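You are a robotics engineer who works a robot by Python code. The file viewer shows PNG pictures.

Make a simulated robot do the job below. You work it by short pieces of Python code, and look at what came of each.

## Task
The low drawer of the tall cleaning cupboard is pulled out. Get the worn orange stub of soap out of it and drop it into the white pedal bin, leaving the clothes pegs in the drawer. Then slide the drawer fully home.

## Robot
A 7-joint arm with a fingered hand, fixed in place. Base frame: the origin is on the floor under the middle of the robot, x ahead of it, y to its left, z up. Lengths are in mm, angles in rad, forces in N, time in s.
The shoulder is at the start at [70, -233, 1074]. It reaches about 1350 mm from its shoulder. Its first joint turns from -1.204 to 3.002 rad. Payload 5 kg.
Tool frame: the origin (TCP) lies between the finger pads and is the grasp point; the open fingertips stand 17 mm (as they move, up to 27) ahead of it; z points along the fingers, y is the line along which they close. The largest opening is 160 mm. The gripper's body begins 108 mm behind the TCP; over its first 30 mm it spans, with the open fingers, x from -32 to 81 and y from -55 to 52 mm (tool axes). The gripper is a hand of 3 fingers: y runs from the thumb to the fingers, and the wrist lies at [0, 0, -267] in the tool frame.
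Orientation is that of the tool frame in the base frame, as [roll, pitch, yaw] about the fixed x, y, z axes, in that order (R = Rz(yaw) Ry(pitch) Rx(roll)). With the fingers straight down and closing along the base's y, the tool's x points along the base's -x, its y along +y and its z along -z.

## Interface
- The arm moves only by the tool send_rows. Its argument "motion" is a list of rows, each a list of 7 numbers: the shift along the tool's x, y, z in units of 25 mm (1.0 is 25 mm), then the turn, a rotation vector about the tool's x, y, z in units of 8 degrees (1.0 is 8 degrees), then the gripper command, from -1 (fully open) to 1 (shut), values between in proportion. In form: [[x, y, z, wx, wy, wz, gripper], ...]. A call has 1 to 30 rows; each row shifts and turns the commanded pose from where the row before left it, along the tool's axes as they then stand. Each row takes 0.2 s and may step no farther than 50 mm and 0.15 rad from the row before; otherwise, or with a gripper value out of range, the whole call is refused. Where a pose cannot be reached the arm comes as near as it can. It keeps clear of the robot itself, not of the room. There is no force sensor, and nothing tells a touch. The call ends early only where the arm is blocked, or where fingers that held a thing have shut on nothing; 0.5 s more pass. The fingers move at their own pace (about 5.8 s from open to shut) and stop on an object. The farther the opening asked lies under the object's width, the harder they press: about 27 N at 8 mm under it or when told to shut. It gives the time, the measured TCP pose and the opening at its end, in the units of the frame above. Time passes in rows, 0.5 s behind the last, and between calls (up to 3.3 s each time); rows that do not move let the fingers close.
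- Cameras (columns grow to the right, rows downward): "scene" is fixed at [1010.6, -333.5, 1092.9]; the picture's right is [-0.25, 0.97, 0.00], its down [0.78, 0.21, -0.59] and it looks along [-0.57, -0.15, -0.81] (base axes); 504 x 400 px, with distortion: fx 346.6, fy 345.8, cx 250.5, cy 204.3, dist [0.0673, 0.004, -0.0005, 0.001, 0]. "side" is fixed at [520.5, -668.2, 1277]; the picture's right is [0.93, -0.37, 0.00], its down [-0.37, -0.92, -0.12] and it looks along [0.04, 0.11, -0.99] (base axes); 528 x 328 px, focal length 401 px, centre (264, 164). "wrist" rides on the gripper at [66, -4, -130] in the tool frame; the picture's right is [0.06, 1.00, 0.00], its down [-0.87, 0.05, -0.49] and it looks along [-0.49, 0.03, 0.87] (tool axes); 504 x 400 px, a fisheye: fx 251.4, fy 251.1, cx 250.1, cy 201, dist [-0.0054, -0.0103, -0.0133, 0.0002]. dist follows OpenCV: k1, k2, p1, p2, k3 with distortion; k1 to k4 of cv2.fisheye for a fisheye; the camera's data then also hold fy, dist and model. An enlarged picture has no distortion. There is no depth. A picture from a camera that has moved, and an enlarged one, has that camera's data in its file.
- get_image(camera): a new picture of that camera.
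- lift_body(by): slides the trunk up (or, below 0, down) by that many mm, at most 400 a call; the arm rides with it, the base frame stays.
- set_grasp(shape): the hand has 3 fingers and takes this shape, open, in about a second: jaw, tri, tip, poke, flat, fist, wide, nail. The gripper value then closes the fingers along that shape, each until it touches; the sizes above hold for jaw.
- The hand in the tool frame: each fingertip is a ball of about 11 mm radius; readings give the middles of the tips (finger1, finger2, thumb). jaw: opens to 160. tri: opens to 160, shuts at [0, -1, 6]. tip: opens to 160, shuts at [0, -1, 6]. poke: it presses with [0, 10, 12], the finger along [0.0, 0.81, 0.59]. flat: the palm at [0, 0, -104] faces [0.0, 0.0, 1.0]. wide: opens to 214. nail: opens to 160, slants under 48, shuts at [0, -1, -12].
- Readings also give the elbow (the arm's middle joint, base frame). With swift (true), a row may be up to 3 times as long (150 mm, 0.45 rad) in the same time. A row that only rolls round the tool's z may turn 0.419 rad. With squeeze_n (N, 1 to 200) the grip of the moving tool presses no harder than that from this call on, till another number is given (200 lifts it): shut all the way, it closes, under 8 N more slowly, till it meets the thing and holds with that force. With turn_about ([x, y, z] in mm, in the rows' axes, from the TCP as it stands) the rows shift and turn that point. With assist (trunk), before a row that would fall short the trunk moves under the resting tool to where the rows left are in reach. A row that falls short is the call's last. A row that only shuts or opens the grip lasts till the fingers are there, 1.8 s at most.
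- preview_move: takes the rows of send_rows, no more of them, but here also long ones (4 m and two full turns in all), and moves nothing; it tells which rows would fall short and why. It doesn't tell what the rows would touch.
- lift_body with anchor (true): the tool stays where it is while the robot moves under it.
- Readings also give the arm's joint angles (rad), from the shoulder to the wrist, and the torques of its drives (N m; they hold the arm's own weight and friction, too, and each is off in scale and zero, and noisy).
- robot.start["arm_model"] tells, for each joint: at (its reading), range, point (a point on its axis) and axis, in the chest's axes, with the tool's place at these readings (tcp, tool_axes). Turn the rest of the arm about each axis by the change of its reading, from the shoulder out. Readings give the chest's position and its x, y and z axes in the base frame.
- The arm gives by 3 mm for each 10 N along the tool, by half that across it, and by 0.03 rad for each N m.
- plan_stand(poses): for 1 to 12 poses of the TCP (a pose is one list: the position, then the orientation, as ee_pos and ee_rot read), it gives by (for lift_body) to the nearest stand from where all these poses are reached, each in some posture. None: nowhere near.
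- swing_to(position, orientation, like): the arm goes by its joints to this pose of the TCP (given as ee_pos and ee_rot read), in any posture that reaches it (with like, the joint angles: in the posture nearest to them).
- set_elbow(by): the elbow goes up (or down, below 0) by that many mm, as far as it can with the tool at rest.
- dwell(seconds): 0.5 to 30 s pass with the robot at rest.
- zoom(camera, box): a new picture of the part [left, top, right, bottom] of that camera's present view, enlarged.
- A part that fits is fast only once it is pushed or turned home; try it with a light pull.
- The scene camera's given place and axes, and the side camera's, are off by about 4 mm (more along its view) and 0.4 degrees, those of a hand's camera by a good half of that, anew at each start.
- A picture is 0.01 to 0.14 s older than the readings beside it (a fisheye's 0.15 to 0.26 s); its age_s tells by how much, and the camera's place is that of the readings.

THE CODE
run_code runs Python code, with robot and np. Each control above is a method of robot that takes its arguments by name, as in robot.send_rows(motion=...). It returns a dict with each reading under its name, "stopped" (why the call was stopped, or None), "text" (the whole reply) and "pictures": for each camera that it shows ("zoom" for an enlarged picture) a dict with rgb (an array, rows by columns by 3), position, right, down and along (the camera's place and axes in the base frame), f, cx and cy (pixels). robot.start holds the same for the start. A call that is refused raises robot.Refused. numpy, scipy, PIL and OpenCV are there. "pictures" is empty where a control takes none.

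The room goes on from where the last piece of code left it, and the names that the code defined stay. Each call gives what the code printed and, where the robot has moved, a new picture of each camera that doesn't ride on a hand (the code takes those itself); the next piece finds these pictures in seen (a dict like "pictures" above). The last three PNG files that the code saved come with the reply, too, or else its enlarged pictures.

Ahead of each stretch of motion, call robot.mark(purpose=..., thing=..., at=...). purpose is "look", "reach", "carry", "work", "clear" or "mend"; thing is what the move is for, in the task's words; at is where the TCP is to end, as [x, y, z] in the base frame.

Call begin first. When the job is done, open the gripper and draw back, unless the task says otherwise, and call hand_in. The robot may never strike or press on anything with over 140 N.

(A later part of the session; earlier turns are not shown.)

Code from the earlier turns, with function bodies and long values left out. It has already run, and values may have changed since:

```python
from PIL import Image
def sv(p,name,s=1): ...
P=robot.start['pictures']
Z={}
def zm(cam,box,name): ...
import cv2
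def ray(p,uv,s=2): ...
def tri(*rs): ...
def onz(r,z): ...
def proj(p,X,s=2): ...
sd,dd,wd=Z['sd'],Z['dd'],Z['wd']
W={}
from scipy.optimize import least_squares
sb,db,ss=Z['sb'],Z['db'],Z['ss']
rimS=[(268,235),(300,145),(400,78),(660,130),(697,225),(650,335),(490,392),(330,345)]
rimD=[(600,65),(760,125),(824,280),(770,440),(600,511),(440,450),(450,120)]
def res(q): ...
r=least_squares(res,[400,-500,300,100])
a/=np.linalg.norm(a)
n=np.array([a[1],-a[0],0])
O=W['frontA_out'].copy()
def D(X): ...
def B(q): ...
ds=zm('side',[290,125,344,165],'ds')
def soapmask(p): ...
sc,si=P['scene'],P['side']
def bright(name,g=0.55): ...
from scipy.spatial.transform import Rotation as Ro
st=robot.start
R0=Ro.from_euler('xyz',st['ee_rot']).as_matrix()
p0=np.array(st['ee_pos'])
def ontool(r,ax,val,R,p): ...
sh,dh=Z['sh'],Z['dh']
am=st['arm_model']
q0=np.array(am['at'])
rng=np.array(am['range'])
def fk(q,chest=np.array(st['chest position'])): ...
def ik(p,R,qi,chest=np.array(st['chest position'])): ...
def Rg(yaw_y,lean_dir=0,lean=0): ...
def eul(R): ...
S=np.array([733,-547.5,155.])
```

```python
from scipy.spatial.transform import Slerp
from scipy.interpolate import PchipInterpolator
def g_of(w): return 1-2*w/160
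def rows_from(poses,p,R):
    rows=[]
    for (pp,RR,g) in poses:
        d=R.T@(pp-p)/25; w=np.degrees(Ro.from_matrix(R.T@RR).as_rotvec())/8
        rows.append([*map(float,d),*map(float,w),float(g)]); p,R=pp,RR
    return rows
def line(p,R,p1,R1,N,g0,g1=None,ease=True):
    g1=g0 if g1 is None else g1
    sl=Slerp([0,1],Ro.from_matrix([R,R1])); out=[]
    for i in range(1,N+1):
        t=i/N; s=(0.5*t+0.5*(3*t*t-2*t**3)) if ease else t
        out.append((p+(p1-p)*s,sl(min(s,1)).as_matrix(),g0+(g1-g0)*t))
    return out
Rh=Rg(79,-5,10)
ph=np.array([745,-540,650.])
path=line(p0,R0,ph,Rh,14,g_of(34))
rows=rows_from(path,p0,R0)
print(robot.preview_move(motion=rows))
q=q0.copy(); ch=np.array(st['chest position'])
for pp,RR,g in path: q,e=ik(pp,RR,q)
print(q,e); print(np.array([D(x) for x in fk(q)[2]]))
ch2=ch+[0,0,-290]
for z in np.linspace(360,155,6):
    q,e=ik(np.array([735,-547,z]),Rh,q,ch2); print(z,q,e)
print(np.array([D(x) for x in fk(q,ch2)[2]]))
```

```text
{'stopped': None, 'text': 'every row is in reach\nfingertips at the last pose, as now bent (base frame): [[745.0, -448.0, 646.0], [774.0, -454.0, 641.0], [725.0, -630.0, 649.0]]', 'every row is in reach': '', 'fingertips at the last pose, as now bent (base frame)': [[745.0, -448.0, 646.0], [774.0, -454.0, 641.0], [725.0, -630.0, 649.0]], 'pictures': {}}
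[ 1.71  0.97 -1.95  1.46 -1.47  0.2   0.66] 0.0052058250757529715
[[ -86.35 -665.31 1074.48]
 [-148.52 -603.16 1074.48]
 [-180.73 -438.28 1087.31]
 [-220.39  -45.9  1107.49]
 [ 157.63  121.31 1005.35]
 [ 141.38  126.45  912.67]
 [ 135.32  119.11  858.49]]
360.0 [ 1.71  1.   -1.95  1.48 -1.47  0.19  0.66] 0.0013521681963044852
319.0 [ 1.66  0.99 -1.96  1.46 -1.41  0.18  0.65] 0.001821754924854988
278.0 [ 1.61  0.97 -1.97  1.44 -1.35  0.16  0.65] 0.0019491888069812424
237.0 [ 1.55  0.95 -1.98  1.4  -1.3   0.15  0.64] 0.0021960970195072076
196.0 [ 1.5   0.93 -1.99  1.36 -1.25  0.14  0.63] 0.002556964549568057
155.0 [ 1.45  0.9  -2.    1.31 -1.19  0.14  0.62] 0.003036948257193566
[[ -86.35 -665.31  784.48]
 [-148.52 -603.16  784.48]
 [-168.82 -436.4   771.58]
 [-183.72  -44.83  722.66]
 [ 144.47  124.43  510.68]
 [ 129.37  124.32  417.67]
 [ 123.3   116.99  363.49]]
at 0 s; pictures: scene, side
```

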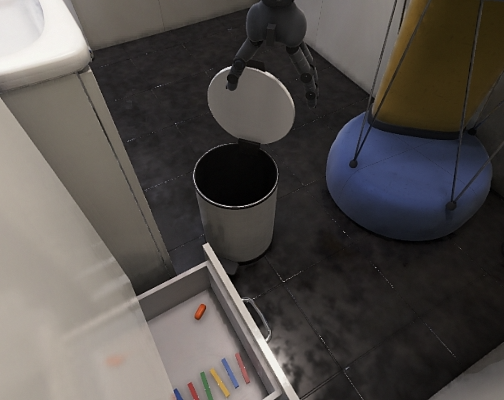

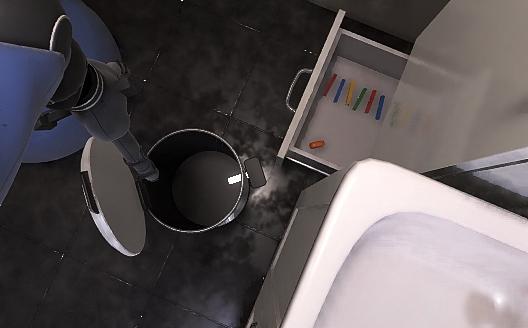

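```python
for z in (800,830,860):
    print(z,[D(onz(ray(si,uv),z))[:2] for uv in ((690,352),(566,650),(745,318),(1056,430))],[D(onz(ray(sc,uv),z))[:2] for uv in ((178,95),(128,0),(165,143),(5,181))])
for z in (100,160): print('van',z,[D(onz(ray(si,uv),z))[:2] for uv in ((603,381),(492,650))],D(onz(ray(sc,(350,545)),z)),D(onz(ray(wd,(309,148)),z)))
print('vantop',[D(onz(ray(sc,(182,137)),z)) for z in (780,800,820)])
J=fk(q0)[2]
def dl(r,A,Bb):
    o,d=r; u=(Bb-A)/np.linalg.norm(Bb-A); c=np.cross(d,u); c/=np.linalg.norm(c)
    t=np.linalg.lstsq(np.c_[d,-u],A-o,rcond=None)[0]
    return round(float((o-A)@c),1),round(float(t[1]),1)
for uv in ((0,412),(35,300),(70,225),(128,140),(128,108),(0,85)): print(uv,dl(ray(si,uv),J[3],J[4]))
print(np.linalg.norm(J[4]-J[3]))
# closest points of wrist axes
A=np.array(am['axis']);Pt=np.array(am['point'])
for i in (3,4,5):
    t=np.linalg.lstsq(np.c_[A[i],-A[i+1]],Pt[i+1]-Pt[i],rcond=None)[0]; print(i,t,np.linalg.norm(Pt[i]+t[0]*A[i]-Pt[i+1]-t[1]*A[i+1]))
zm('side',[0,0,150,220],'da'); bright('da',0.7)
im=cv2.imread('da.png')
for X in list(J[4:])+[J[4]+(J[3]-J[4])*t for t in (.1,.2,.3)]:
    u=proj(Z['da'],X)[0]; cv2.circle(im,(int(u[0]),int(u[1])),5,(0,0,255),-1)
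cv2.imwrite('da.png',im)
```

```text
800 [array([-60.43,  94.96]), array([-247.18,   93.27]), array([-28.41, 117.71]), array([-18.34, 310.81])] [array([-110.17,   88.25]), array([-270.48,   83.45]), array([-55.08, 113.04]), array([-59.62, 212.77])]
830 [array([-65.29,  90.43]), array([-240.3 ,   88.84]), array([-35.29, 111.75]), array([-25.86, 292.69])] [array([-53.26,  92.81]), array([-197.16,   88.51]), array([ -3.82, 115.07]), array([ -7.89, 204.58])]
860 [array([-70.16,  85.89]), array([-233.42,   84.41]), array([-42.17, 105.78]), array([-33.37, 274.58])] [array([ 3.65, 97.38]), array([-123.83,   93.56]), array([ 47.45, 117.09]), array([ 43.84, 196.39])]
van 100 [array([-36.82,  99.29]), array([-448.82,  100.63])] [-68.92 102.18 100.  ] [-42.76 107.67 100.  ]
van 160 [array([-41.96,  95.39]), array([-432.97,   96.66])] [-37.84 104.03 160.  ] [-51.65  72.2  160.  ]
vantop [array([-90.98,  98.7 , 780.  ]), array([-56.69, 100.88, 800.  ]), array([-22.41, 103.06, 820.  ])]
(0, 412) (51.6, 294.9)
(35, 300) (47.0, 338.2)
(70, 225) (47.4, 370.1)
(128, 140) (53.7, 411.0)
(128, 108) (49.1, 423.6)
(0, 85) (7.5, 410.4)
425.78243235307207
3 [ -0.04 -37.74] 424.10383209569915
4 [0.01 0.  ] 94.22918787526248
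5 [  0.07 -55.  ] 0.037494340910976615
da (328, 528, 3) {'position': array([ 520.5, -668.2, 1277. ]), 'right': array([ 0.93, -0.37,  0.  ]), 'down': array([-0.37, -0.92, -0.12]), 'along': array([ 0.04,  0.11, -0.99]), 'f': 597.4, 'cx': 393.6, 'cy': 244.5, 'age_s': 0.084}
at 0 s; pictures: da.png
```

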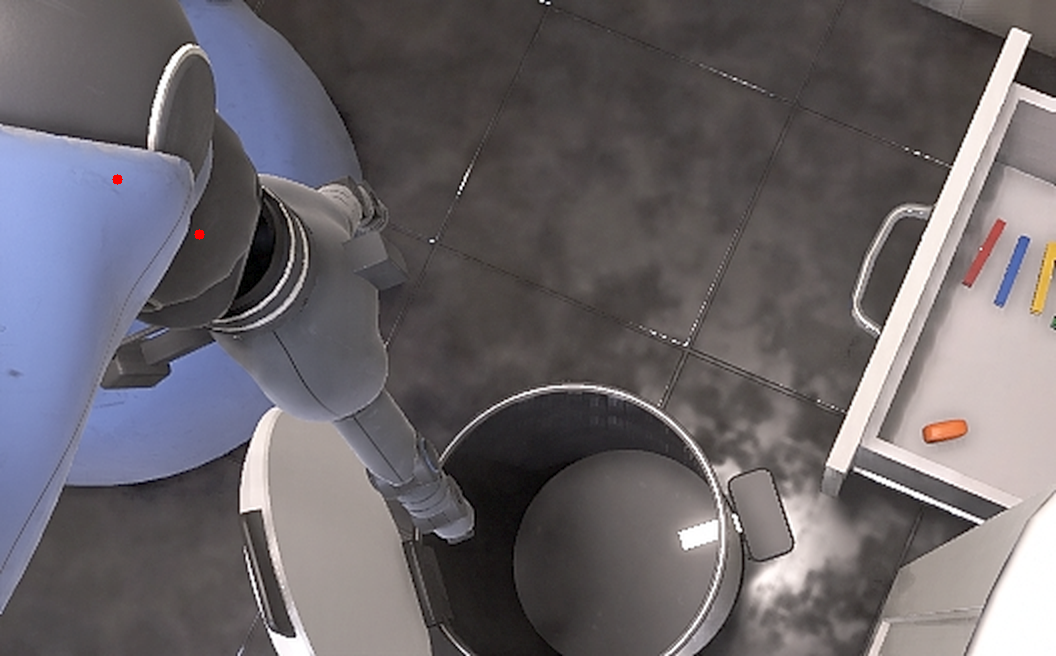

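```python
def boxd(X,lo,hi):
    return np.linalg.norm(np.maximum(np.maximum(np.array(lo)-X,X-np.array(hi)),0),axis=-1)
def Dm(X): X=np.array(X)-O; return np.stack([X@a,X@n,X[...,2]],-1)
def armclear(q,chest):
    p,R,J=fk(q,chest)
    X=np.vstack([np.linspace(J[1],J[3],20),np.linspace(J[3],J[4],30),np.linspace(J[4],J[6],6)])
    Q=Dm(X)
    van=min(boxd(Q,[-900,100,100],[-40,600,810]).min(),boxd(Q,[-900,88,805],[-25,600,855]).min())
    cup=boxd(Q,[0,209,305],[415,600,2000]).min()
    lid=boxd(X,[245,-660,350],[290,-410,610]).min()
    return np.array([van,cup,lid])
def ik5(p,R,qi,chest,q5):
    def f(x):
        q=np.insert(x,4,q5); pp,RR,_=fk(q,chest)
        return np.r_[pp-p,300*Ro.from_matrix(RR@R.T).as_rotvec()]
    r=least_squares(f,np.delete(qi,4),max_nfev=30); return np.insert(r.x,4,q5),np.linalg.norm(r.fun)
qi=np.array([1.6,.97,-1.97,1.44,-1.35,.16,.65])
for dz in (-180,-230,-290):
  for z in (400,320,240,155):
    s=''
    for q5 in (-1.46,-1.3,-1.15,-1.0,-0.85):
        c=ch+[0,0,dz]; q,e=ik5(np.array([735,-547,z]),Rh,qi,c,q5)
        if e<1: s+=f' | {q5}: el{Dm(fk(q,c)[2][3]).round()} q3 {q[2]:.1f} q4 {q[3]:.1f} cl{armclear(q,c)[:2].round()}'
    print(dz,z,s)
```

```text
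-180 400  | -1.46: el[-229.  -47.  866.] q3 -1.8 q4 1.4 cl[35. 80.] | -1.3: el[-211.  -44.  922.] q3 -2.1 q4 1.5 cl[44. 92.] | -1.15: el[-188.  -46.  968.] q3 -2.4 q4 1.5 cl[54. 92.] | -1.0: el[-160.  -52. 1007.] q3 -2.6 q4 1.5 cl[66. 92.] | -0.85: el[-130.  -59. 1039.] q3 -2.7 q4 1.5 cl[81. 92.]
-180 320  | -1.46: el[-222.  -55.  791.] q3 -1.6 q4 1.3 cl[50. 69.] | -1.3: el[-205.  -45.  849.] q3 -1.9 q4 1.4 cl[57. 82.] | -1.15: el[-182.  -41.  896.] q3 -2.2 q4 1.4 cl[55. 92.] | -1.0: el[-155.  -42.  936.] q3 -2.4 q4 1.4 cl[59. 92.] | -0.85: el[-124.  -46.  970.] q3 -2.6 q4 1.4 cl[70. 92.]
-180 240  | -1.46: el[-209.  -73.  716.] q3 -1.3 q4 1.2 cl[52. 59.] | -1.3: el[-196.  -55.  774.] q3 -1.7 q4 1.2 cl[58. 73.] | -1.15: el[-173.  -45.  823.] q3 -2.0 q4 1.3 cl[66. 85.] | -1.0: el[-146.  -41.  864.] q3 -2.3 q4 1.3 cl[75. 92.] | -0.85: el[-115.  -41.  897.] q3 -2.5 q4 1.3 cl[78. 92.]
-180 155  | -1.46: el[-186. -107.  632.] q3 -1.0 q4 1.0 cl[58. 47.] | -1.3: el[-178.  -78.  694.] q3 -1.5 q4 1.1 cl[65. 64.] | -1.15: el[-158.  -61.  743.] q3 -1.8 q4 1.1 cl[73. 78.] | -1.0: el[-131.  -51.  784.] q3 -2.1 q4 1.2 cl[82. 91.] | -0.85: el[-102.  -48.  817.] q3 -2.4 q4 1.2 cl[92. 92.]
-230 400  | -1.46: el[-231.  -47.  862.] q3 -1.9 q4 1.5 cl[39. 87.] | -1.3: el[-213.  -49.  916.] q3 -2.2 q4 1.5 cl[49. 92.] | -1.15: el[-190.  -54.  961.] q3 -2.5 q4 1.5 cl[60. 92.] | -1.0: el[-163.  -62.  999.] q3 -2.6 q4 1.5 cl[72. 92.] | -0.85: el[-133.  -72. 1030.] q3 -2.8 q4 1.6 cl[85. 92.]
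-230 320  | -1.46: el[-227.  -49.  788.] q3 -1.7 q4 1.4 cl[51. 76.] | -1.3: el[-209.  -44.  844.] q3 -2.0 q4 1.4 cl[59. 88.] | -1.15: el[-186.  -44.  891.] q3 -2.3 q4 1.5 cl[59. 92.] | -1.0: el[-159.  -47.  931.] q3 -2.5 q4 1.5 cl[63. 92.] | -0.85: el[-128.  -53.  963.] q3 -2.7 q4 1.5 cl[74. 92.]
-230 240  | -1.46: el[-218.  -60.  713.] q3 -1.5 q4 1.3 cl[50. 65.] | -1.3: el[-202.  -48.  771.] q3 -1.8 q4 1.3 cl[57. 79.] | -1.15: el[-179.  -42.  819.] q3 -2.1 q4 1.4 cl[65. 90.] | -1.0: el[-152.  -41.  859.] q3 -2.4 q4 1.4 cl[75. 92.] | -0.85: el[-121.  -43.  893.] q3 -2.6 q4 1.4 cl[81. 92.]
-230 155  | -1.46: el[-201.  -85.  632.] q3 -1.2 q4 1.1 cl[54. 54.] | -1.3: el[-189.  -63.  691.] q3 -1.6 q4 1.2 cl[60. 69.] | -1.15: el[-168.  -50.  740.] q3 -2.0 q4 1.2 cl[68. 82.] | -1.0: el[-141.  -44.  781.] q3 -2.2 q4 1.3 cl[77. 92.] | -0.85: el[-111.  -42.  815.] q3 -2.4 q4 1.3 cl[88. 92.]
-290 400  | -1.46: el[-232.  -51.  856.] q3 -2.1 q4 1.5 cl[46. 92.] | -1.3: el[-213.  -58.  909.] q3 -2.3 q4 1.5 cl[57. 92.] | -1.15: el[-191.  -67.  952.] q3 -2.6 q4 1.6 cl[68. 92.] | -1.0: el[-164.  -79.  988.] q3 -2.7 q4 1.6 cl[81. 92.] | -0.85: el[-136.  -91. 1018.] q3 -2.9 q4 1.6 cl[93. 92.]
-290 320  | -1.46: el[-231.  -46.  783.] q3 -1.9 q4 1.5 cl[54. 84.] | -1.3: el[-212.  -47.  839.] q3 -2.2 q4 1.5 cl[64. 92.] | -1.15: el[-189.  -51.  884.] q3 -2.4 q4 1.5 cl[66. 92.] | -1.0: el[-162.  -58.  922.] q3 -2.6 q4 1.5 cl[70. 92.] | -0.85: el[-132.  -67.  954.] q3 -2.8 q4 1.6 cl[81. 92.]
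-290 240  | -1.46: el[-225.  -51.  709.] q3 -1.6 q4 1.4 cl[51. 73.] | -1.3: el[-208.  -44.  766.] q3 -2.0 q4 1.4 cl[58. 86.] | -1.15: el[-185.  -42.  813.] q3 -2.3 q4 1.4 cl[67. 92.] | -1.0: el[-157.  -45.  853.] q3 -2.5 q4 1.5 cl[78. 92.] | -0.85: el[-127.  -50.  886.] q3 -2.7 q4 1.5 cl[87. 92.]
-290 155  | -1.46: el[-214.  -66.  629.] q3 -1.4 q4 1.2 cl[51. 62.] | -1.3: el[-199.  -51.  688.] q3 -1.8 q4 1.3 cl[57. 76.] | -1.15: el[-177.  -43.  736.] q3 -2.1 q4 1.3 cl[65. 88.] | -1.0: el[-149.  -40.  777.] q3 -2.3 q4 1.4 cl[75. 92.] | -0.85: el[-118.  -42.  810.] q3 -2.5 q4 1.4 cl[86. 92.]
at 0 s; pictures: none, as the robot has not moved
```

```python
rs=np.random.default_rng(0)
import time; t0=time.time()
for dz in (-150,-300):
    c=ch+[0,0,dz]; sol=[]
    for k in range(60):
        qi_=rs.uniform(rng[:,0],rng[:,1]); q,e=ik(np.array([735,-547,155.]),Rg(79,10,7),qi_,c)
        if e<2: sol.append((armclear(q,c),q))
    sol.sort(key=lambda s:-s[0][0])
    print(dz,len(sol))
    for cl,q in sol[:14]: print(cl.round(),q,Dm(fk(q,c)[2][3]).round())
print(time.time()-t0)
```

```text
-150 33
[161. 105.  40.] [ 0.35  0.23  0.16  1.23  0.61 -1.76 -2.23] [ -88. -350.  425.]
[161. 105.  35.] [ 0.4   0.27  0.04  1.14  1.05 -1.79 -2.59] [ -83. -323.  441.]
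[161.  92. 271.] [ 1.14 -0.12  1.76  1.1   1.21 -0.16  2.36] [ 230. -264.  683.]
[161.  95. 233.] [ 0.93 -0.11  1.31  1.03  1.42 -0.52  2.53] [ 194. -300.  597.]
[161.  97. 222.] [ 0.89 -0.1   1.21  1.01  1.47 -0.61  2.57] [ 181. -305.  580.]
[161.  92. 267.] [ 1.12 -0.12  1.71  1.09  1.24 -0.2   2.38] [ 228. -269.  673.]
[154. 105.  49.] [ 0.33  0.2   0.29  1.27  0.13 -1.75 -1.86] [ -84. -367.  418.]
[154. 105.  50.] [ 0.33  0.2   0.3   1.27  0.12 -1.75 -1.85] [ -84. -367.  418.]
[153. 105. 314.] [1.49 0.11 2.57 1.23 0.58 0.32 1.84] [ 185. -156.  848.]
[153. 105. 314.] [1.49 0.11 2.57 1.23 0.58 0.32 1.84] [ 185. -156.  848.]
[153. 105. 314.] [1.49 0.11 2.57 1.23 0.58 0.32 1.84] [ 185. -156.  848.]
[153. 105. 314.] [1.49 0.11 2.57 1.23 0.58 0.32 1.84] [ 185. -156.  848.]
[153. 105. 314.] [1.49 0.11 2.57 1.23 0.58 0.32 1.84] [ 185. -156.  848.]
[141. 105.  54.] [ 0.34  0.18  0.36  1.27 -0.12 -1.75 -1.66] [ -79. -370.  417.]
-300 29
[161.  93. 231.] [ 1.34 -0.18  1.78  1.36  1.3  -0.05  2.15] [ 281. -265.  640.]
[161.  91. 228.] [ 1.29 -0.19  1.7   1.35  1.36 -0.11  2.18] [ 279. -272.  617.]
[161.  89. 222.] [ 1.21 -0.19  1.55  1.32  1.47 -0.21  2.22] [ 271. -283.  577.]
[161.  89. 222.] [ 1.21 -0.19  1.55  1.32  1.47 -0.21  2.22] [ 271. -283.  577.]
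[161.  89. 222.] [ 1.21 -0.19  1.55  1.32  1.47 -0.21  2.22] [ 271. -284.  577.]
[161.  89. 222.] [ 1.21 -0.19  1.55  1.32  1.47 -0.21  2.22] [ 271. -284.  577.]
[157. 105. 242.] [ 1.61 -0.06  2.26  1.44  0.89  0.25  1.92] [ 253. -208.  773.]
[154. 105. 243.] [ 1.66 -0.02  2.35  1.45  0.79  0.29  1.87] [ 239. -195.  797.]
[152. 105. 243.] [1.76 0.09 2.57 1.48 0.54 0.38 1.71] [ 193. -162.  846.]
[152. 105. 243.] [1.76 0.09 2.57 1.48 0.54 0.38 1.71] [ 193. -162.  846.]
[152. 105. 243.] [1.76 0.09 2.57 1.48 0.54 0.38 1.71] [ 193. -162.  846.]
[152. 105. 243.] [1.76 0.09 2.57 1.48 0.54 0.38 1.71] [ 193. -162.  846.]
[152. 105. 243.] [1.76 0.09 2.57 1.48 0.54 0.38 1.71] [ 193. -162.  846.]
[ 89. 106. 183.] [ 1.75  0.79 -2.57  1.45 -0.83  0.28  0.86] [-129.  -42.  816.]
3.666532278060913
at 0 s; pictures: none, as the robot has not moved
```

```python
def ikfix(p,R,qi,chest,j,v):
    def f(x):
        q=np.insert(x,j,v); pp,RR,_=fk(q,chest)
        return np.r_[pp-p,300*Ro.from_matrix(RR@R.T).as_rotvec()]
    r=least_squares(f,np.delete(qi,j),max_nfev=40); return np.insert(r.x,j,v),np.linalg.norm(r.fun)
Rt=Rg(79,10,8)
for dz in (0,-100,-200,-300,-400):
  for q3 in (-2.0,-2.5):
    s=''
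    for z in (340,280,220,155):
        c=ch+[0,0,dz]; q,e=ikfix(np.array([735,-547,z])+a*(z-155)*0.2,Rt,qi,c,2,q3)
        s+=f' | z{z} e{e:.0f} elz{fk(q,c)[2][3][2]:.0f} q4 {q[3]:.2f} q5 {q[4]:.2f} cl{armclear(q,c)[:2].round()}'
    print(dz,q3,s)
for pose in ([735,-547,155]+list(eul(Rt)),[410,-535,400]+list(eul(Rg(79))),list(B([210,195,265]))+list(eul(Rg(45,135,40))),list(B([210,-40,265]))+list(eul(Rg(45,135,40)))):
    print(robot.plan_stand(poses=[[float(x) for x in pose]])['text'])
```

```text
0 -2.0  | z340 e0 elz948 q4 1.15 q5 -1.07 cl[ 80. 100.] | z280 e0 elz909 q4 1.05 q5 -1.00 cl[ 89. 101.] | z220 e0 elz866 q4 0.92 q5 -0.94 cl[115. 103.] | z155 e0 elz813 q4 0.72 q5 -0.88 cl[134. 103.]
0 -2.5  | z340 e0 elz1019 q4 1.22 q5 -0.75 cl[108. 103.] | z280 e0 elz971 q4 1.12 q5 -0.69 cl[110. 103.] | z220 e0 elz920 q4 1.00 q5 -0.63 cl[122. 103.] | z155 e0 elz856 q4 0.82 q5 -0.57 cl[151. 103.]
-100 -2.0  | z340 e0 elz909 q4 1.31 q5 -1.18 cl[ 66. 100.] | z280 e0 elz875 q4 1.24 q5 -1.11 cl[77. 99.] | z220 e0 elz838 q4 1.15 q5 -1.04 cl[89. 99.] | z155 e0 elz795 q4 1.03 q5 -0.97 cl[ 97. 101.]
-100 -2.5  | z340 e0 elz992 q4 1.37 q5 -0.86 cl[ 89. 103.] | z280 e0 elz951 q4 1.30 q5 -0.80 cl[ 89. 103.] | z220 e0 elz906 q4 1.21 q5 -0.73 cl[ 96. 103.] | z155 e0 elz854 q4 1.10 q5 -0.66 cl[119. 103.]
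-200 -2.0  | z340 e0 elz864 q4 1.42 q5 -1.29 cl[ 64. 102.] | z280 e0 elz833 q4 1.37 q5 -1.22 cl[ 75. 100.] | z220 e0 elz800 q4 1.31 q5 -1.15 cl[75. 98.] | z155 e0 elz762 q4 1.23 q5 -1.07 cl[77. 98.]
-200 -2.5  | z340 e0 elz956 q4 1.47 q5 -0.98 cl[ 83. 103.] | z280 e0 elz919 q4 1.43 q5 -0.91 cl[ 80. 103.] | z220 e0 elz880 q4 1.37 q5 -0.84 cl[ 89. 103.] | z155 e0 elz835 q4 1.29 q5 -0.77 cl[ 98. 103.]
-300 -2.0  | z340 e0 elz815 q4 1.48 q5 -1.41 cl[ 77. 103.] | z280 e0 elz785 q4 1.46 q5 -1.34 cl[ 72. 103.] | z220 e0 elz754 q4 1.43 q5 -1.27 cl[ 69. 100.] | z155 e0 elz720 q4 1.37 q5 -1.19 cl[67. 98.]
-300 -2.5  | z340 e0 elz913 q4 1.54 q5 -1.09 cl[ 84. 103.] | z280 e0 elz879 q4 1.52 q5 -1.03 cl[ 86. 103.] | z220 e0 elz844 q4 1.48 q5 -0.96 cl[ 90. 103.] | z155 e0 elz804 q4 1.43 q5 -0.89 cl[ 86. 103.]
-400 -2.0  | z340 e0 elz763 q4 1.51 q5 -1.53 cl[ 82. 103.] | z280 e0 elz734 q4 1.52 q5 -1.46 cl[ 75. 103.] | z220 e0 elz704 q4 1.50 q5 -1.39 cl[ 69. 103.] | z155 e0 elz672 q4 1.47 q5 -1.31 cl[ 64. 101.]
-400 -2.5  | z340 e0 elz865 q4 1.57 q5 -1.21 cl[ 95. 103.] | z280 e0 elz833 q4 1.57 q5 -1.15 cl[ 98. 103.] | z220 e0 elz800 q4 1.56 q5 -1.09 cl[ 90. 103.] | z155 e0 elz763 q4 1.52 q5 -1.01 cl[ 83. 103.]
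by: -300.0
by: 0.0
by: -200.0
by: 0.0
at 0 s; pictures: scene, side
```

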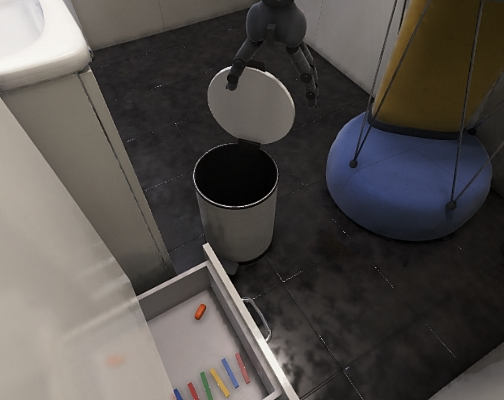

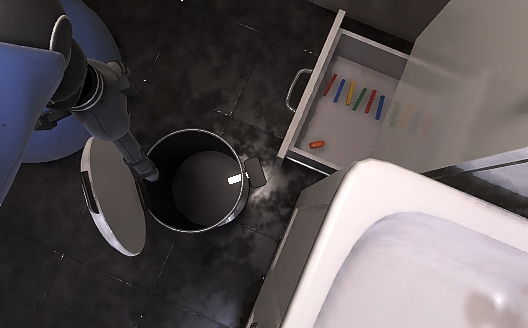

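```python
hov=B([135,80,370]); print(hov)
rows=rows_from([(np.array([600,-470,560.]),Rg(84,10,4),0.5),(hov,Rt,0.5),(np.array([735,-547,155.]),Rt,0.5)],p0,R0)
print(robot.preview_move(motion=rows)['text'])
rows=rows_from([(np.array([600,-470,560.]),Rg(84,10,4),0.5),(hov,Rt,0.5),(np.array([735,-547,155.]),Rt,0.5),(hov,Rt,.5),(np.array([420,-535,410.]),Rg(79),.5),(B([150,-60,420]),Rg(45,135,30),.5),(B([150,-60,265]),Rg(45,135,30),.5),(B([150,195,265]),Rg(45,135,30),.5)],p0,R0)
print(robot.preview_move(motion=rows)['text'])
```

```text
[ 753.78 -515.71  370.  ]
every row is in reach
fingertips at the last pose, as now bent (base frame): [[736.0, -457.0, 148.0], [765.0, -462.0, 144.0], [717.0, -638.0, 157.0]]
every row is in reach
fingertips at the last pose, as now bent (base frame): [[902.0, -517.0, 254.0], [921.0, -535.0, 269.0], [782.0, -654.0, 263.0]]
at 0 s; pictures: scene, side
```

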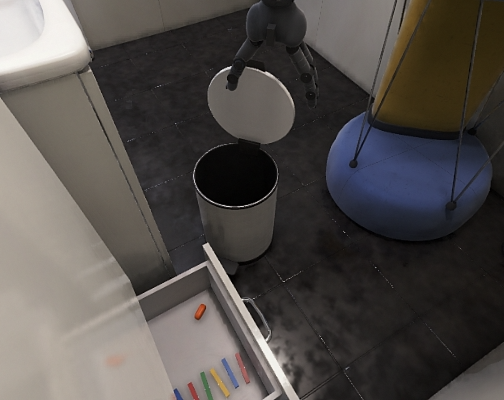

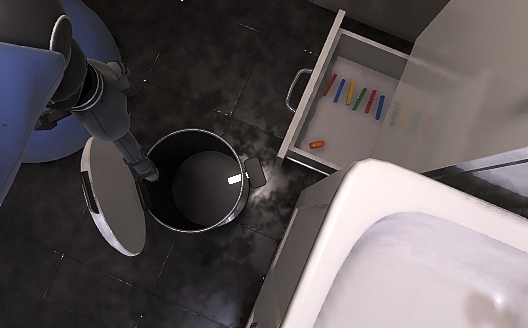

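```python
from scipy.interpolate import CubicSpline
def curve(pts,Rs,N,g0,g1=None,ease=0.6):
    pts=np.array(pts,float); g1=g0 if g1 is None else g1
    s=np.r_[0,np.cumsum(np.linalg.norm(np.diff(pts,axis=0),axis=1))]; s/=s[-1]
    Q=Dm(pts); cs=PchipInterpolator(s,Q); sl=Slerp(s,Ro.from_matrix(Rs)); out=[]
    for i in range(1,N+1):
        t=i/N; u=min(1,(1-ease)*t+ease*(3*t*t-2*t**3))
        out.append((B(cs(u)),sl(u).as_matrix(),g0+(g1-g0)*t))
    return out
print(D(p0))
path=curve([p0,B([50,-110,490]),B([115,10,385]),B([128,80,350])],[R0,Rg(85,10,3),Rg(80,10,6),Rt],24,g_of(34))
q=q0.copy(); qw=q0.copy()
for pp,RR,g in path:
    q,e=ik(pp,RR,q); qw,e2=ikfix(pp,RR,qw,ch,4,-1.466)
    print(D(pp).round(),q,armclear(q,ch).round(),armclear(qw,ch).round())
print(robot.preview_move(motion=rows_from(path,p0,R0))['text'])
```

```text
[ -90.44 -234.33  626.  ]
[ -83. -230.  621.] [ 0.62  1.5  -0.87  2.48 -1.47 -0.23  0.95] [309. 424. 240.] [309. 424. 240.]
[ -75. -224.  613.] [ 0.74  1.47 -1.    2.46 -1.47 -0.24  0.95] [299. 416. 238.] [299. 416. 238.]
[ -64. -217.  605.] [ 0.82  1.45 -1.09  2.43 -1.47 -0.25  0.96] [289. 406. 236.] [289. 406. 236.]
[ -52. -209.  595.] [ 0.87  1.42 -1.15  2.39 -1.47 -0.26  0.96] [277. 394. 236.] [277. 394. 236.]
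[ -40. -200.  584.] [ 0.9   1.38 -1.18  2.35 -1.47 -0.27  0.96] [265. 382. 236.] [265. 382. 236.]
[ -26. -189.  572.] [ 0.91  1.35 -1.21  2.31 -1.47 -0.27  0.95] [253. 368. 239.] [253. 368. 239.]
[ -12. -177.  559.] [ 0.91  1.31 -1.22  2.25 -1.47 -0.28  0.94] [239. 354. 244.] [239. 354. 244.]
[   2. -164.  545.] [ 0.91  1.28 -1.22  2.2  -1.47 -0.29  0.93] [223. 339. 251.] [223. 339. 251.]
[  16. -150.  530.] [ 0.91  1.24 -1.23  2.14 -1.46 -0.3   0.91] [206. 323. 261.] [206. 323. 261.]
[  29. -135.  515.] [ 0.91  1.21 -1.23  2.08 -1.46 -0.31  0.89] [189. 307. 272.] [189. 307. 272.]
[  42. -120.  500.] [ 0.91  1.18 -1.24  2.01 -1.45 -0.31  0.86] [173. 290. 286.] [173. 290. 286.]
[  55. -104.  484.] [ 0.91  1.14 -1.25  1.95 -1.44 -0.31  0.83] [159. 272. 301.] [159. 272. 294.]
[ 66. -87. 468.] [ 0.91  1.11 -1.25  1.87 -1.44 -0.32  0.81] [146. 254. 294.] [145. 253. 284.]
[ 78. -70. 451.] [ 0.91  1.08 -1.26  1.8  -1.43 -0.32  0.78] [133. 236. 287.] [133. 234. 273.]
[ 88. -53. 435.] [ 0.91  1.04 -1.26  1.72 -1.42 -0.32  0.74] [121. 217. 281.] [121. 214. 263.]
[ 97. -36. 419.] [ 0.92  1.01 -1.27  1.64 -1.41 -0.32  0.71] [110. 199. 276.] [110. 195. 253.]
[105. -18. 405.] [ 0.92  0.98 -1.27  1.57 -1.4  -0.31  0.67] [101. 180. 272.] [102. 176. 245.]
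[112.  -1. 392.] [ 0.93  0.95 -1.28  1.49 -1.39 -0.31  0.64] [ 93. 163. 270.] [ 96. 157. 238.]
[116.  15. 382.] [ 0.94  0.93 -1.29  1.42 -1.38 -0.3   0.6 ] [ 87. 146. 268.] [ 92. 139. 233.]
[120.  31. 373.] [ 0.94  0.9  -1.29  1.35 -1.38 -0.29  0.56] [ 82. 129. 268.] [ 88. 122. 230.]
[123.  46. 365.] [ 0.95  0.88 -1.3   1.29 -1.37 -0.28  0.53] [ 78. 114. 269.] [ 86. 106. 229.]
[125.  60. 359.] [ 0.96  0.86 -1.3   1.23 -1.37 -0.27  0.49] [ 75. 100. 270.] [ 84.  91. 229.]
[127.  71. 354.] [ 0.97  0.84 -1.31  1.17 -1.37 -0.27  0.46] [ 73.  89. 272.] [ 82.  79. 230.]
[128.  80. 350.] [ 0.98  0.82 -1.31  1.13 -1.37 -0.26  0.44] [ 72.  80. 274.] [ 80.  69. 231.]
every row is in reach
fingertips at the last pose, as now bent (base frame): [[750.0, -430.0, 342.0], [779.0, -436.0, 339.0], [730.0, -611.0, 352.0]]
at 0 s; pictures: scene, side
```

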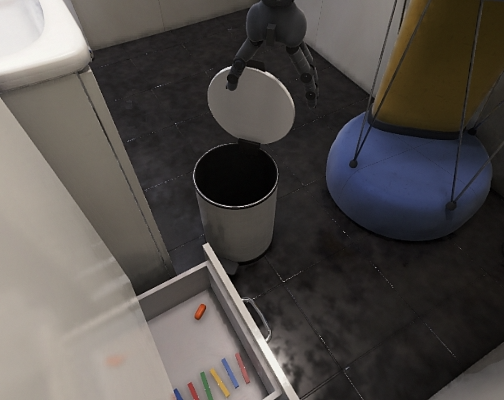

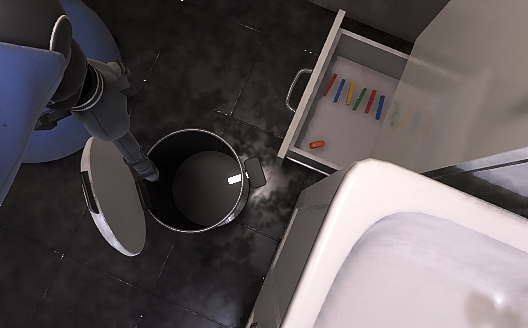

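```python
cur=dict(p=p0.copy(),R=R0.copy())
def state(r):
    global last,pm,Rm,qm,chm
    last=r; pm=np.array(r['ee_pos']); Rm=Ro.from_euler('xyz',r['ee_rot']).as_matrix(); qm=np.array(r['joint angles']); chm=np.array(r['chest position'])
    print(r['text']); print('stopped',r['stopped'],'D',D(pm),'elbow D',D(r['elbow']),'clear',armclear(qm,chm),'fk err',fk(qm,chm)[0]-pm)
def go(path,**kw):
    r=robot.send_rows(motion=rows_from(path,cur['p'],cur['R']),**kw)
    cur['p'],cur['R']=path[-1][0].copy(),path[-1][1].copy(); state(r)
    print('err',pm-cur['p'],np.degrees(Ro.from_matrix(Rm@cur['R'].T).as_rotvec())); return r
h1=B([118,45,362])
path=curve([p0,B([50,-110,490]),h1],[R0,Rg(85,10,3),Rg(79,10,7)],23,g_of(34))
robot.mark(purpose='reach',thing='worn orange stub of soap',at=[float(x) for x in h1])
r=go(path)
w=robot.get_image(camera='wrist')['pictures']['wrist']; sv(w,'wrist.png',2); Z['w1']=w
zm('scene',[130,200,310,400],'sd2'); bright('sd2',.7)
zm('side',[250,0,445,185],'dd2'); bright('dd2',.7)
```

```text
clock: 5.9
ee_pos: [717.3, -502.6, 364.9]
ee_rot: [-3.094, -0.112, 2.945]
width: 32.7
shape: jaw
fingertips: [[15.0, 27.6, 5.6], [-14.9, 26.4, 6.2], [-0.9, -29.1, 4.6]]
joint angles: [1.147, 0.908, -1.639, 1.356, -1.236, -0.145, 0.632]
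joint torques: [34.46, 12.19, 13.63, 1.77, -0.34, 0.41, -0.25]
elbow: [412.7, -648.4, 916.6]
joints allow a turn about the tool's z of: [2.443, -3.84]
trunk travel left (down, up): [-464.0, 476.0]
chest position: [4.6, -5.6, 1074.2]
chest axes: [[1.0, 0.0001, -0.0042], [0.0, 1.0, 0.0052], [0.0042, -0.0052, 1.0]]
stopped None D [118.48  44.93 364.9 ] elbow D [-199.99  -67.4   916.6 ] clear [ 74.72 130.1  330.01] fk err [1.   1.45 7.21]
err [0.29 0.39 2.9 ] [-0.22 -0.07 -0.1 ]
sd2 (396, 504, 3) {'position': array([1010.6, -333.5, 1092.9]), 'right': array([-0.25,  0.97,  0.  ]), 'down': array([ 0.78,  0.21, -0.59]), 'along': array([-0.57, -0.15, -0.81]), 'f': 697.9, 'cx': 312.6, 'cy': 8.5, 'age_s': 0.097}
dd2 (328, 528, 3) {'position': array([ 520.5, -668.2, 1277. ]), 'right': array([ 0.93, -0.37,  0.  ]), 'down': array([-0.37, -0.92, -0.12]), 'along': array([ 0.04,  0.11, -0.99]), 'f': 710.4, 'cx': 116.0, 'cy': 290.8, 'age_s': 0.116}
at 6 s; pictures: scene, side, wrist.png, sd2.png, dd2.png
```

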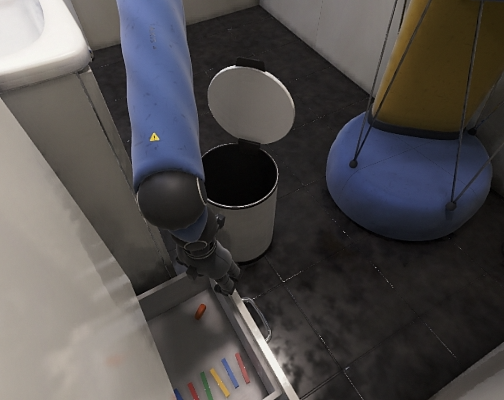

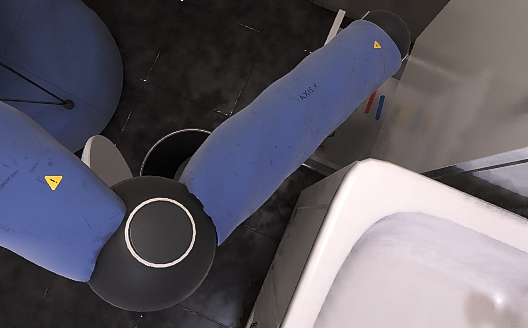

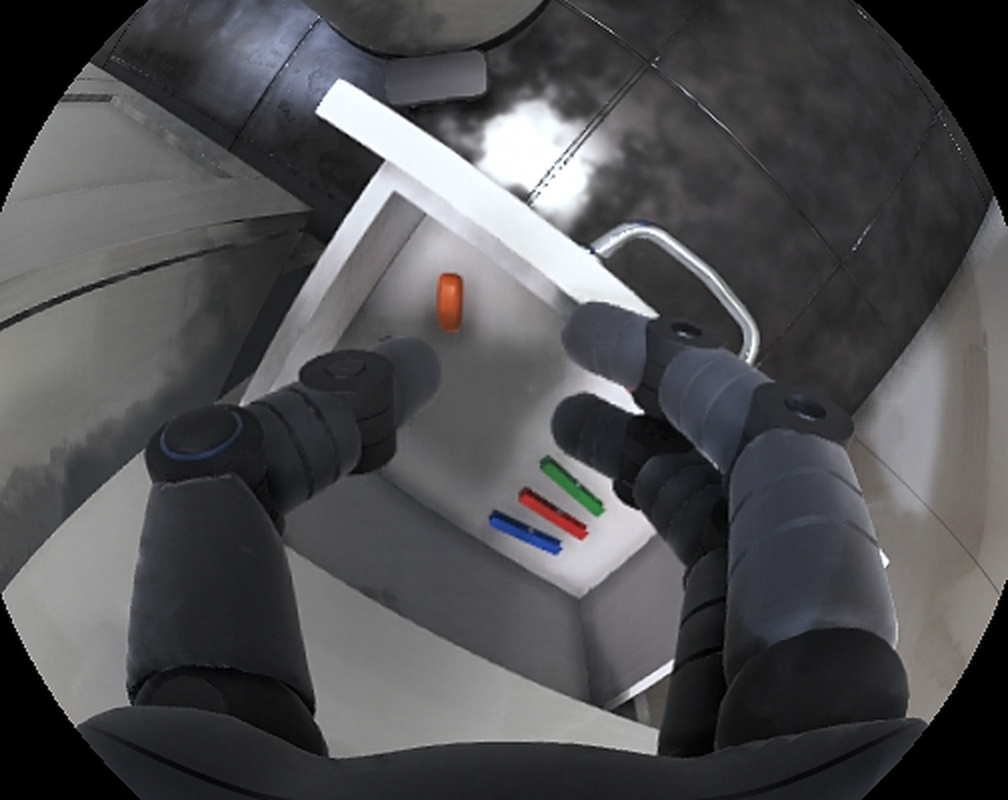

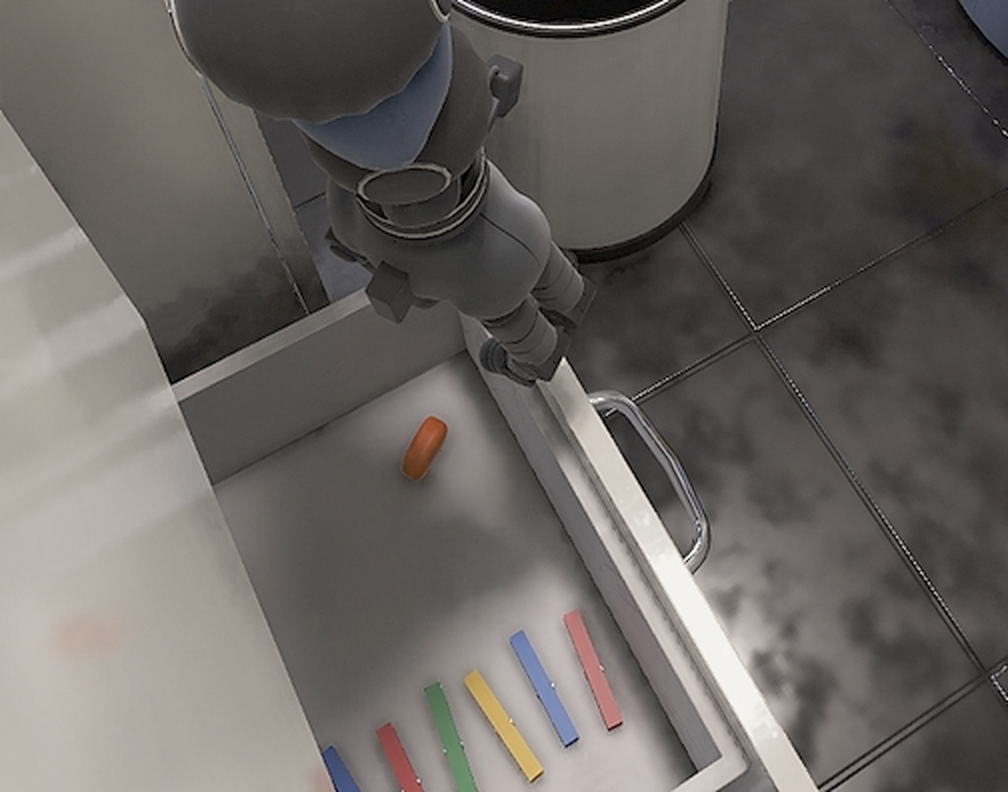

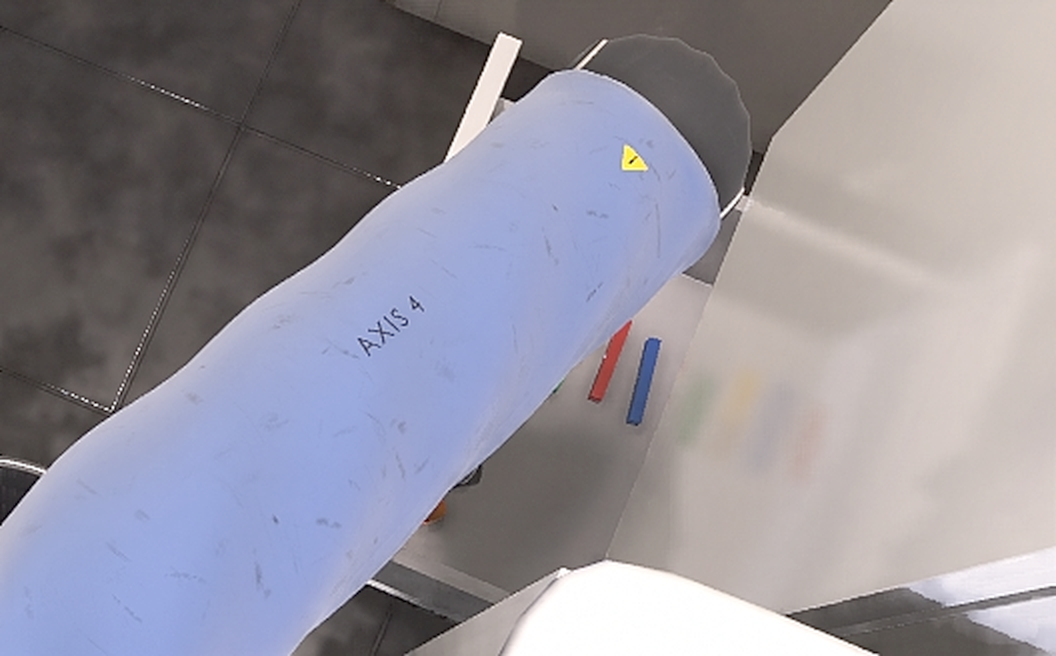

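```python
w1=Z['w1']
for nm,uv,x in (('tPIP',(202,433),12),('tDIP',(345,368),11),('fPIP',(805,408),27),('fDIP',(686,331),26),('ttip',(410,367),-1),('f1tip',(597,337),15),('f2tip',(582,423),-15),('tPIPout',(148,450),10),('fPIPout',(853,428),26)):
    print(nm,ontool(ray(w1,uv),0,x,Rm,pm))
zm('wrist',[150,80,300,210],'w1z')
zm('wrist',[200,125,250,175],'w1s')
zm('scene',[170,235,250,325],'s2h'); bright('s2h',.6)
c=soapmask(Z['w1s']); 
for z in (140,146): print(z,cv2.minAreaRect(np.array([onz(ray(Z['w1s'],uv,1),z) for uv in c])[:,:2].astype(np.float32)))
J=fk(qm,chm)[2]; print(J[3:])
for uv in ((218,246),(260,202),(305,165),(350,124),(400,68),(178,180),(215,130),(280,80),(340,35)): print(uv,dl(ray(seen['side'],uv,1),J[3],J[4]))
for uv in ((750,140),(720,65),(640,35)):
    o,d=ray(Z['dd2'],uv); print(np.linalg.norm(np.cross(J[4]-o,d)))
for uv in ((216,245),(190,298),(140,311),(92,285)):
    o,d=ray(seen['side'],uv,1); print('el',np.linalg.norm(np.cross(J[3]-o,d)))
```

```text
tPIP [ 12.   -61.04 -53.89]
tDIP [ 11.   -38.37 -19.24]
fPIP [ 27.    59.35 -56.04]
fDIP [ 26.    46.45 -17.26]
ttip [ -1.   -26.09   7.62]
f1tip [15.   28.07  1.37]
f2tip [-15.    28.25   3.28]
tPIPout [ 10.   -73.47 -59.28]
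fPIPout [ 26.    69.8  -61.18]
w1z (504, 504, 3) {'position': array([ 667.6, -489.4,  501.2]), 'right': array([ 0.13,  0.99, -0.04]), 'down': array([ 0.92, -0.1 ,  0.39]), 'along': array([ 0.38, -0.09, -0.92]), 'f': 739.6, 'cx': 341.7, 'cy': 444.7, 'age_s': 0.218}
w1s (504, 504, 3) {'position': array([ 667.6, -489.4,  501.2]), 'right': array([ 0.13,  0.99, -0.04]), 'down': array([ 0.92, -0.1 ,  0.39]), 'along': array([ 0.38, -0.09, -0.92]), 'f': 1880.2, 'cx': 448.4, 'cy': 647.5, 'age_s': 0.218}
s2h (396, 504, 3) {'position': array([1010.6, -333.5, 1092.9]), 'right': array([-0.25,  0.97,  0.  ]), 'down': array([ 0.78,  0.21, -0.59]), 'along': array([-0.57, -0.15, -0.81]), 'f': 1533.8, 'cx': 430.4, 'cy': -135.8, 'age_s': 0.097}
140 ((735.9173583984375, -549.398681640625), (18.25349235534668, 43.59088134765625), 79.90096282958984)
146 ((734.782470703125, -548.402099609375), (17.95030975341797, 42.866756439208984), 79.901123046875)
[[ 413.63 -652.19  918.18]
 [ 764.88 -503.05  729.3 ]
 [ 748.56 -493.42  636.99]
 [ 742.37 -494.95  582.36]]
(218, 246) (48.6, 44.7)
(260, 202) (46.5, 108.1)
(305, 165) (51.8, 179.4)
(350, 124) (54.8, 269.4)
(400, 68) (48.7, 412.4)
(178, 180) (-23.3, 59.3)
(215, 130) (-39.7, 123.6)
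(280, 80) (-40.2, 232.7)
(340, 35) (-39.7, 362.3)
40.87894156336686
39.40204066308367
40.55752384670982
el 62.606662383912486
el 63.92517522486261
el 58.43461556571904
el 53.96564771816127
at 6 s; pictures: w1z.png, w1s.png, s2h.png
```

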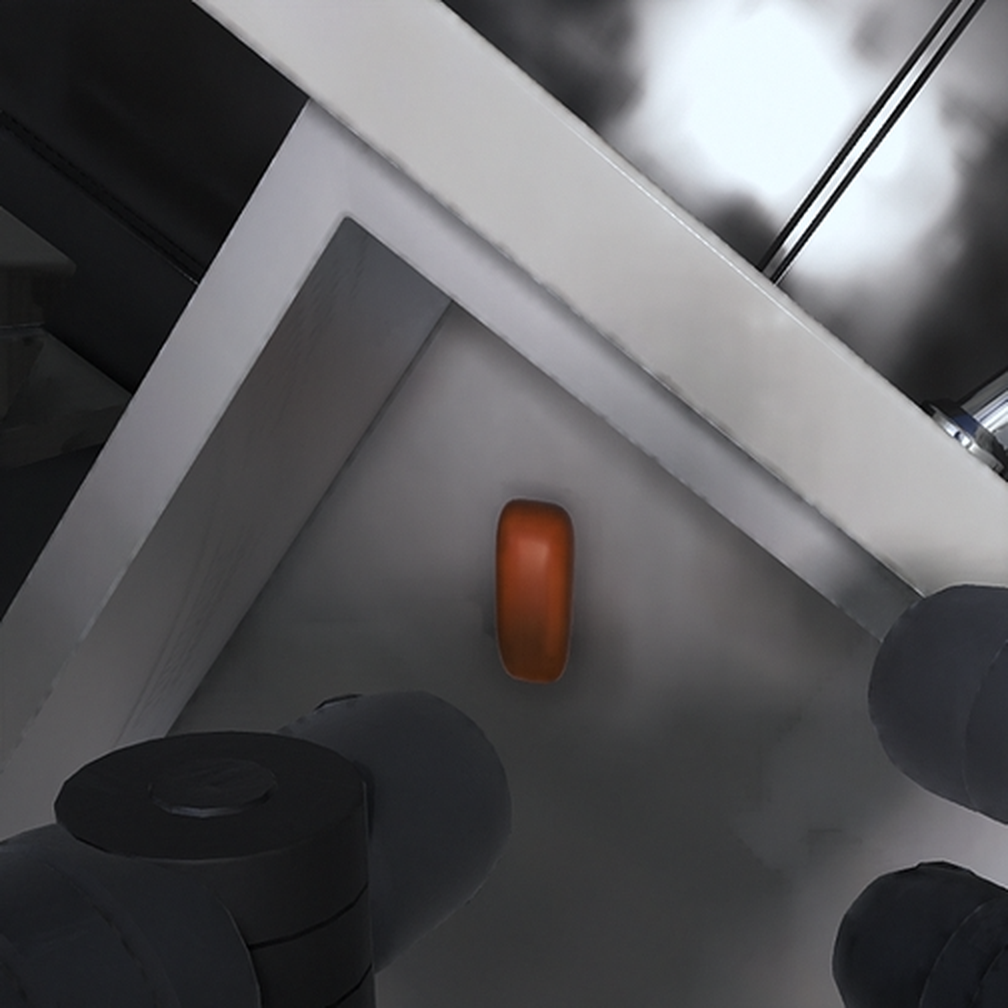

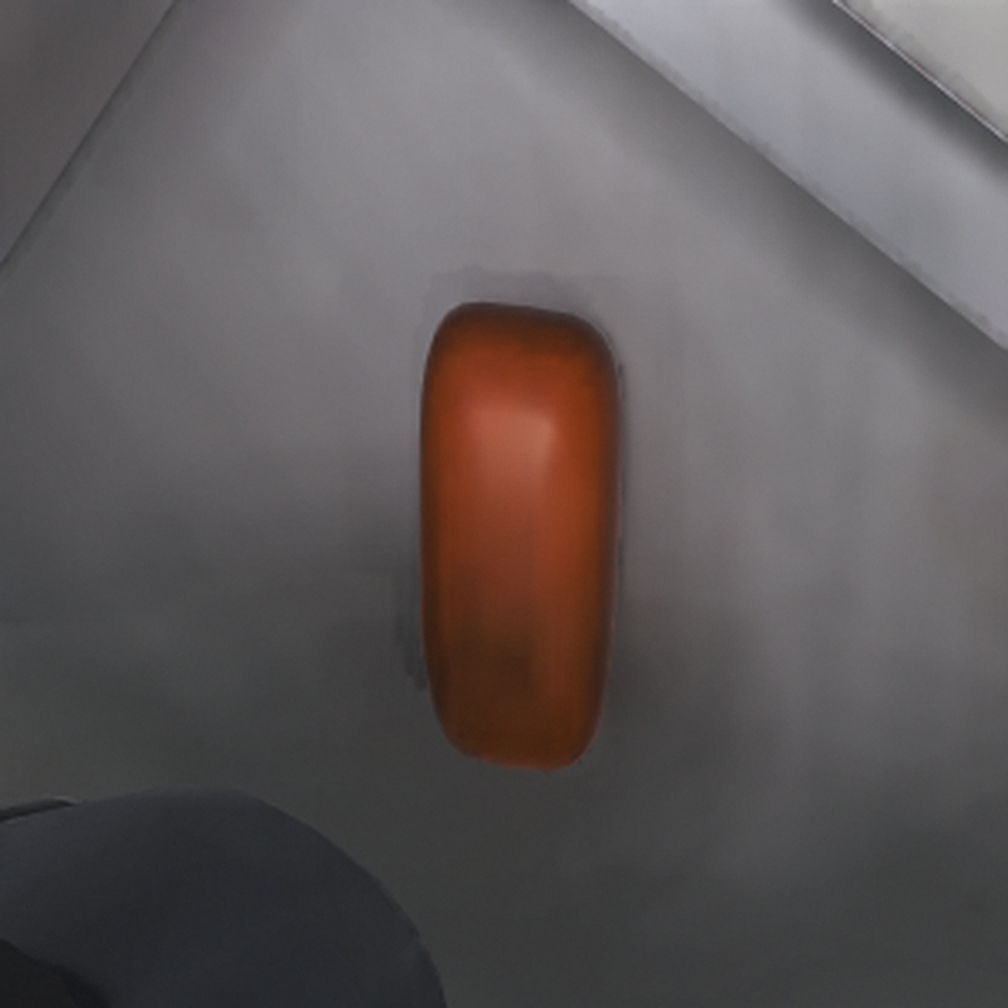

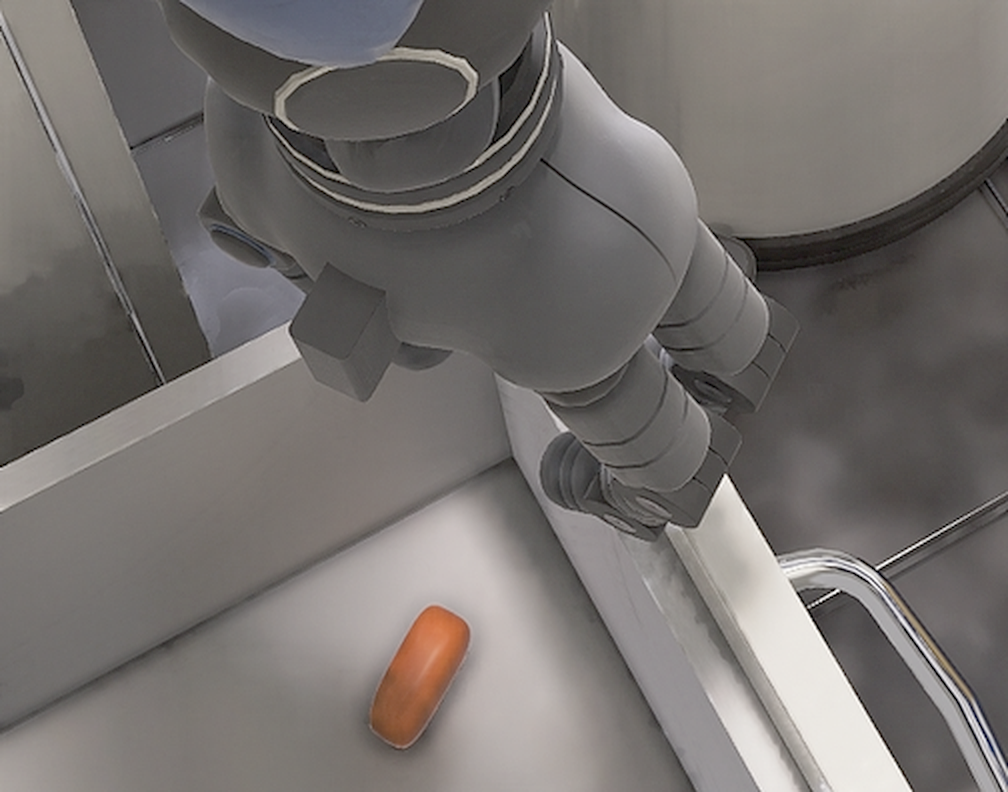

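```python
zm('wrist',[225,210,325,310],'w1p'); zm('wrist',[140,25,230,115],'w1c')
zm('scene',[165,335,265,400],'s2p')
```

```text
w1p (504, 504, 3) {'position': array([ 667.6, -489.4,  501.2]), 'right': array([ 0.13,  0.99, -0.04]), 'down': array([ 0.92, -0.1 ,  0.39]), 'along': array([ 0.38, -0.09, -0.92]), 'f': 1132.6, 'cx': 125.8, 'cy': -40.9, 'age_s': 0.218}
w1c (504, 504, 3) {'position': array([ 667.6, -489.4,  501.2]), 'right': array([ 0.13,  0.99, -0.04]), 'down': array([ 0.92, -0.1 ,  0.39]), 'along': array([ 0.38, -0.09, -0.92]), 'f': 863.2, 'cx': 541.7, 'cy': 812.5, 'age_s': 0.218}
s2p (396, 504, 3) {'position': array([1010.6, -333.5, 1092.9]), 'right': array([-0.25,  0.97,  0.  ]), 'down': array([ 0.78,  0.21, -0.59]), 'along': array([-0.57, -0.15, -0.81]), 'f': 1769.1, 'cx': 431.0, 'cy': -623.2, 'age_s': 0.097}
at 6 s; pictures: w1p.png, w1c.png, s2p.png
```

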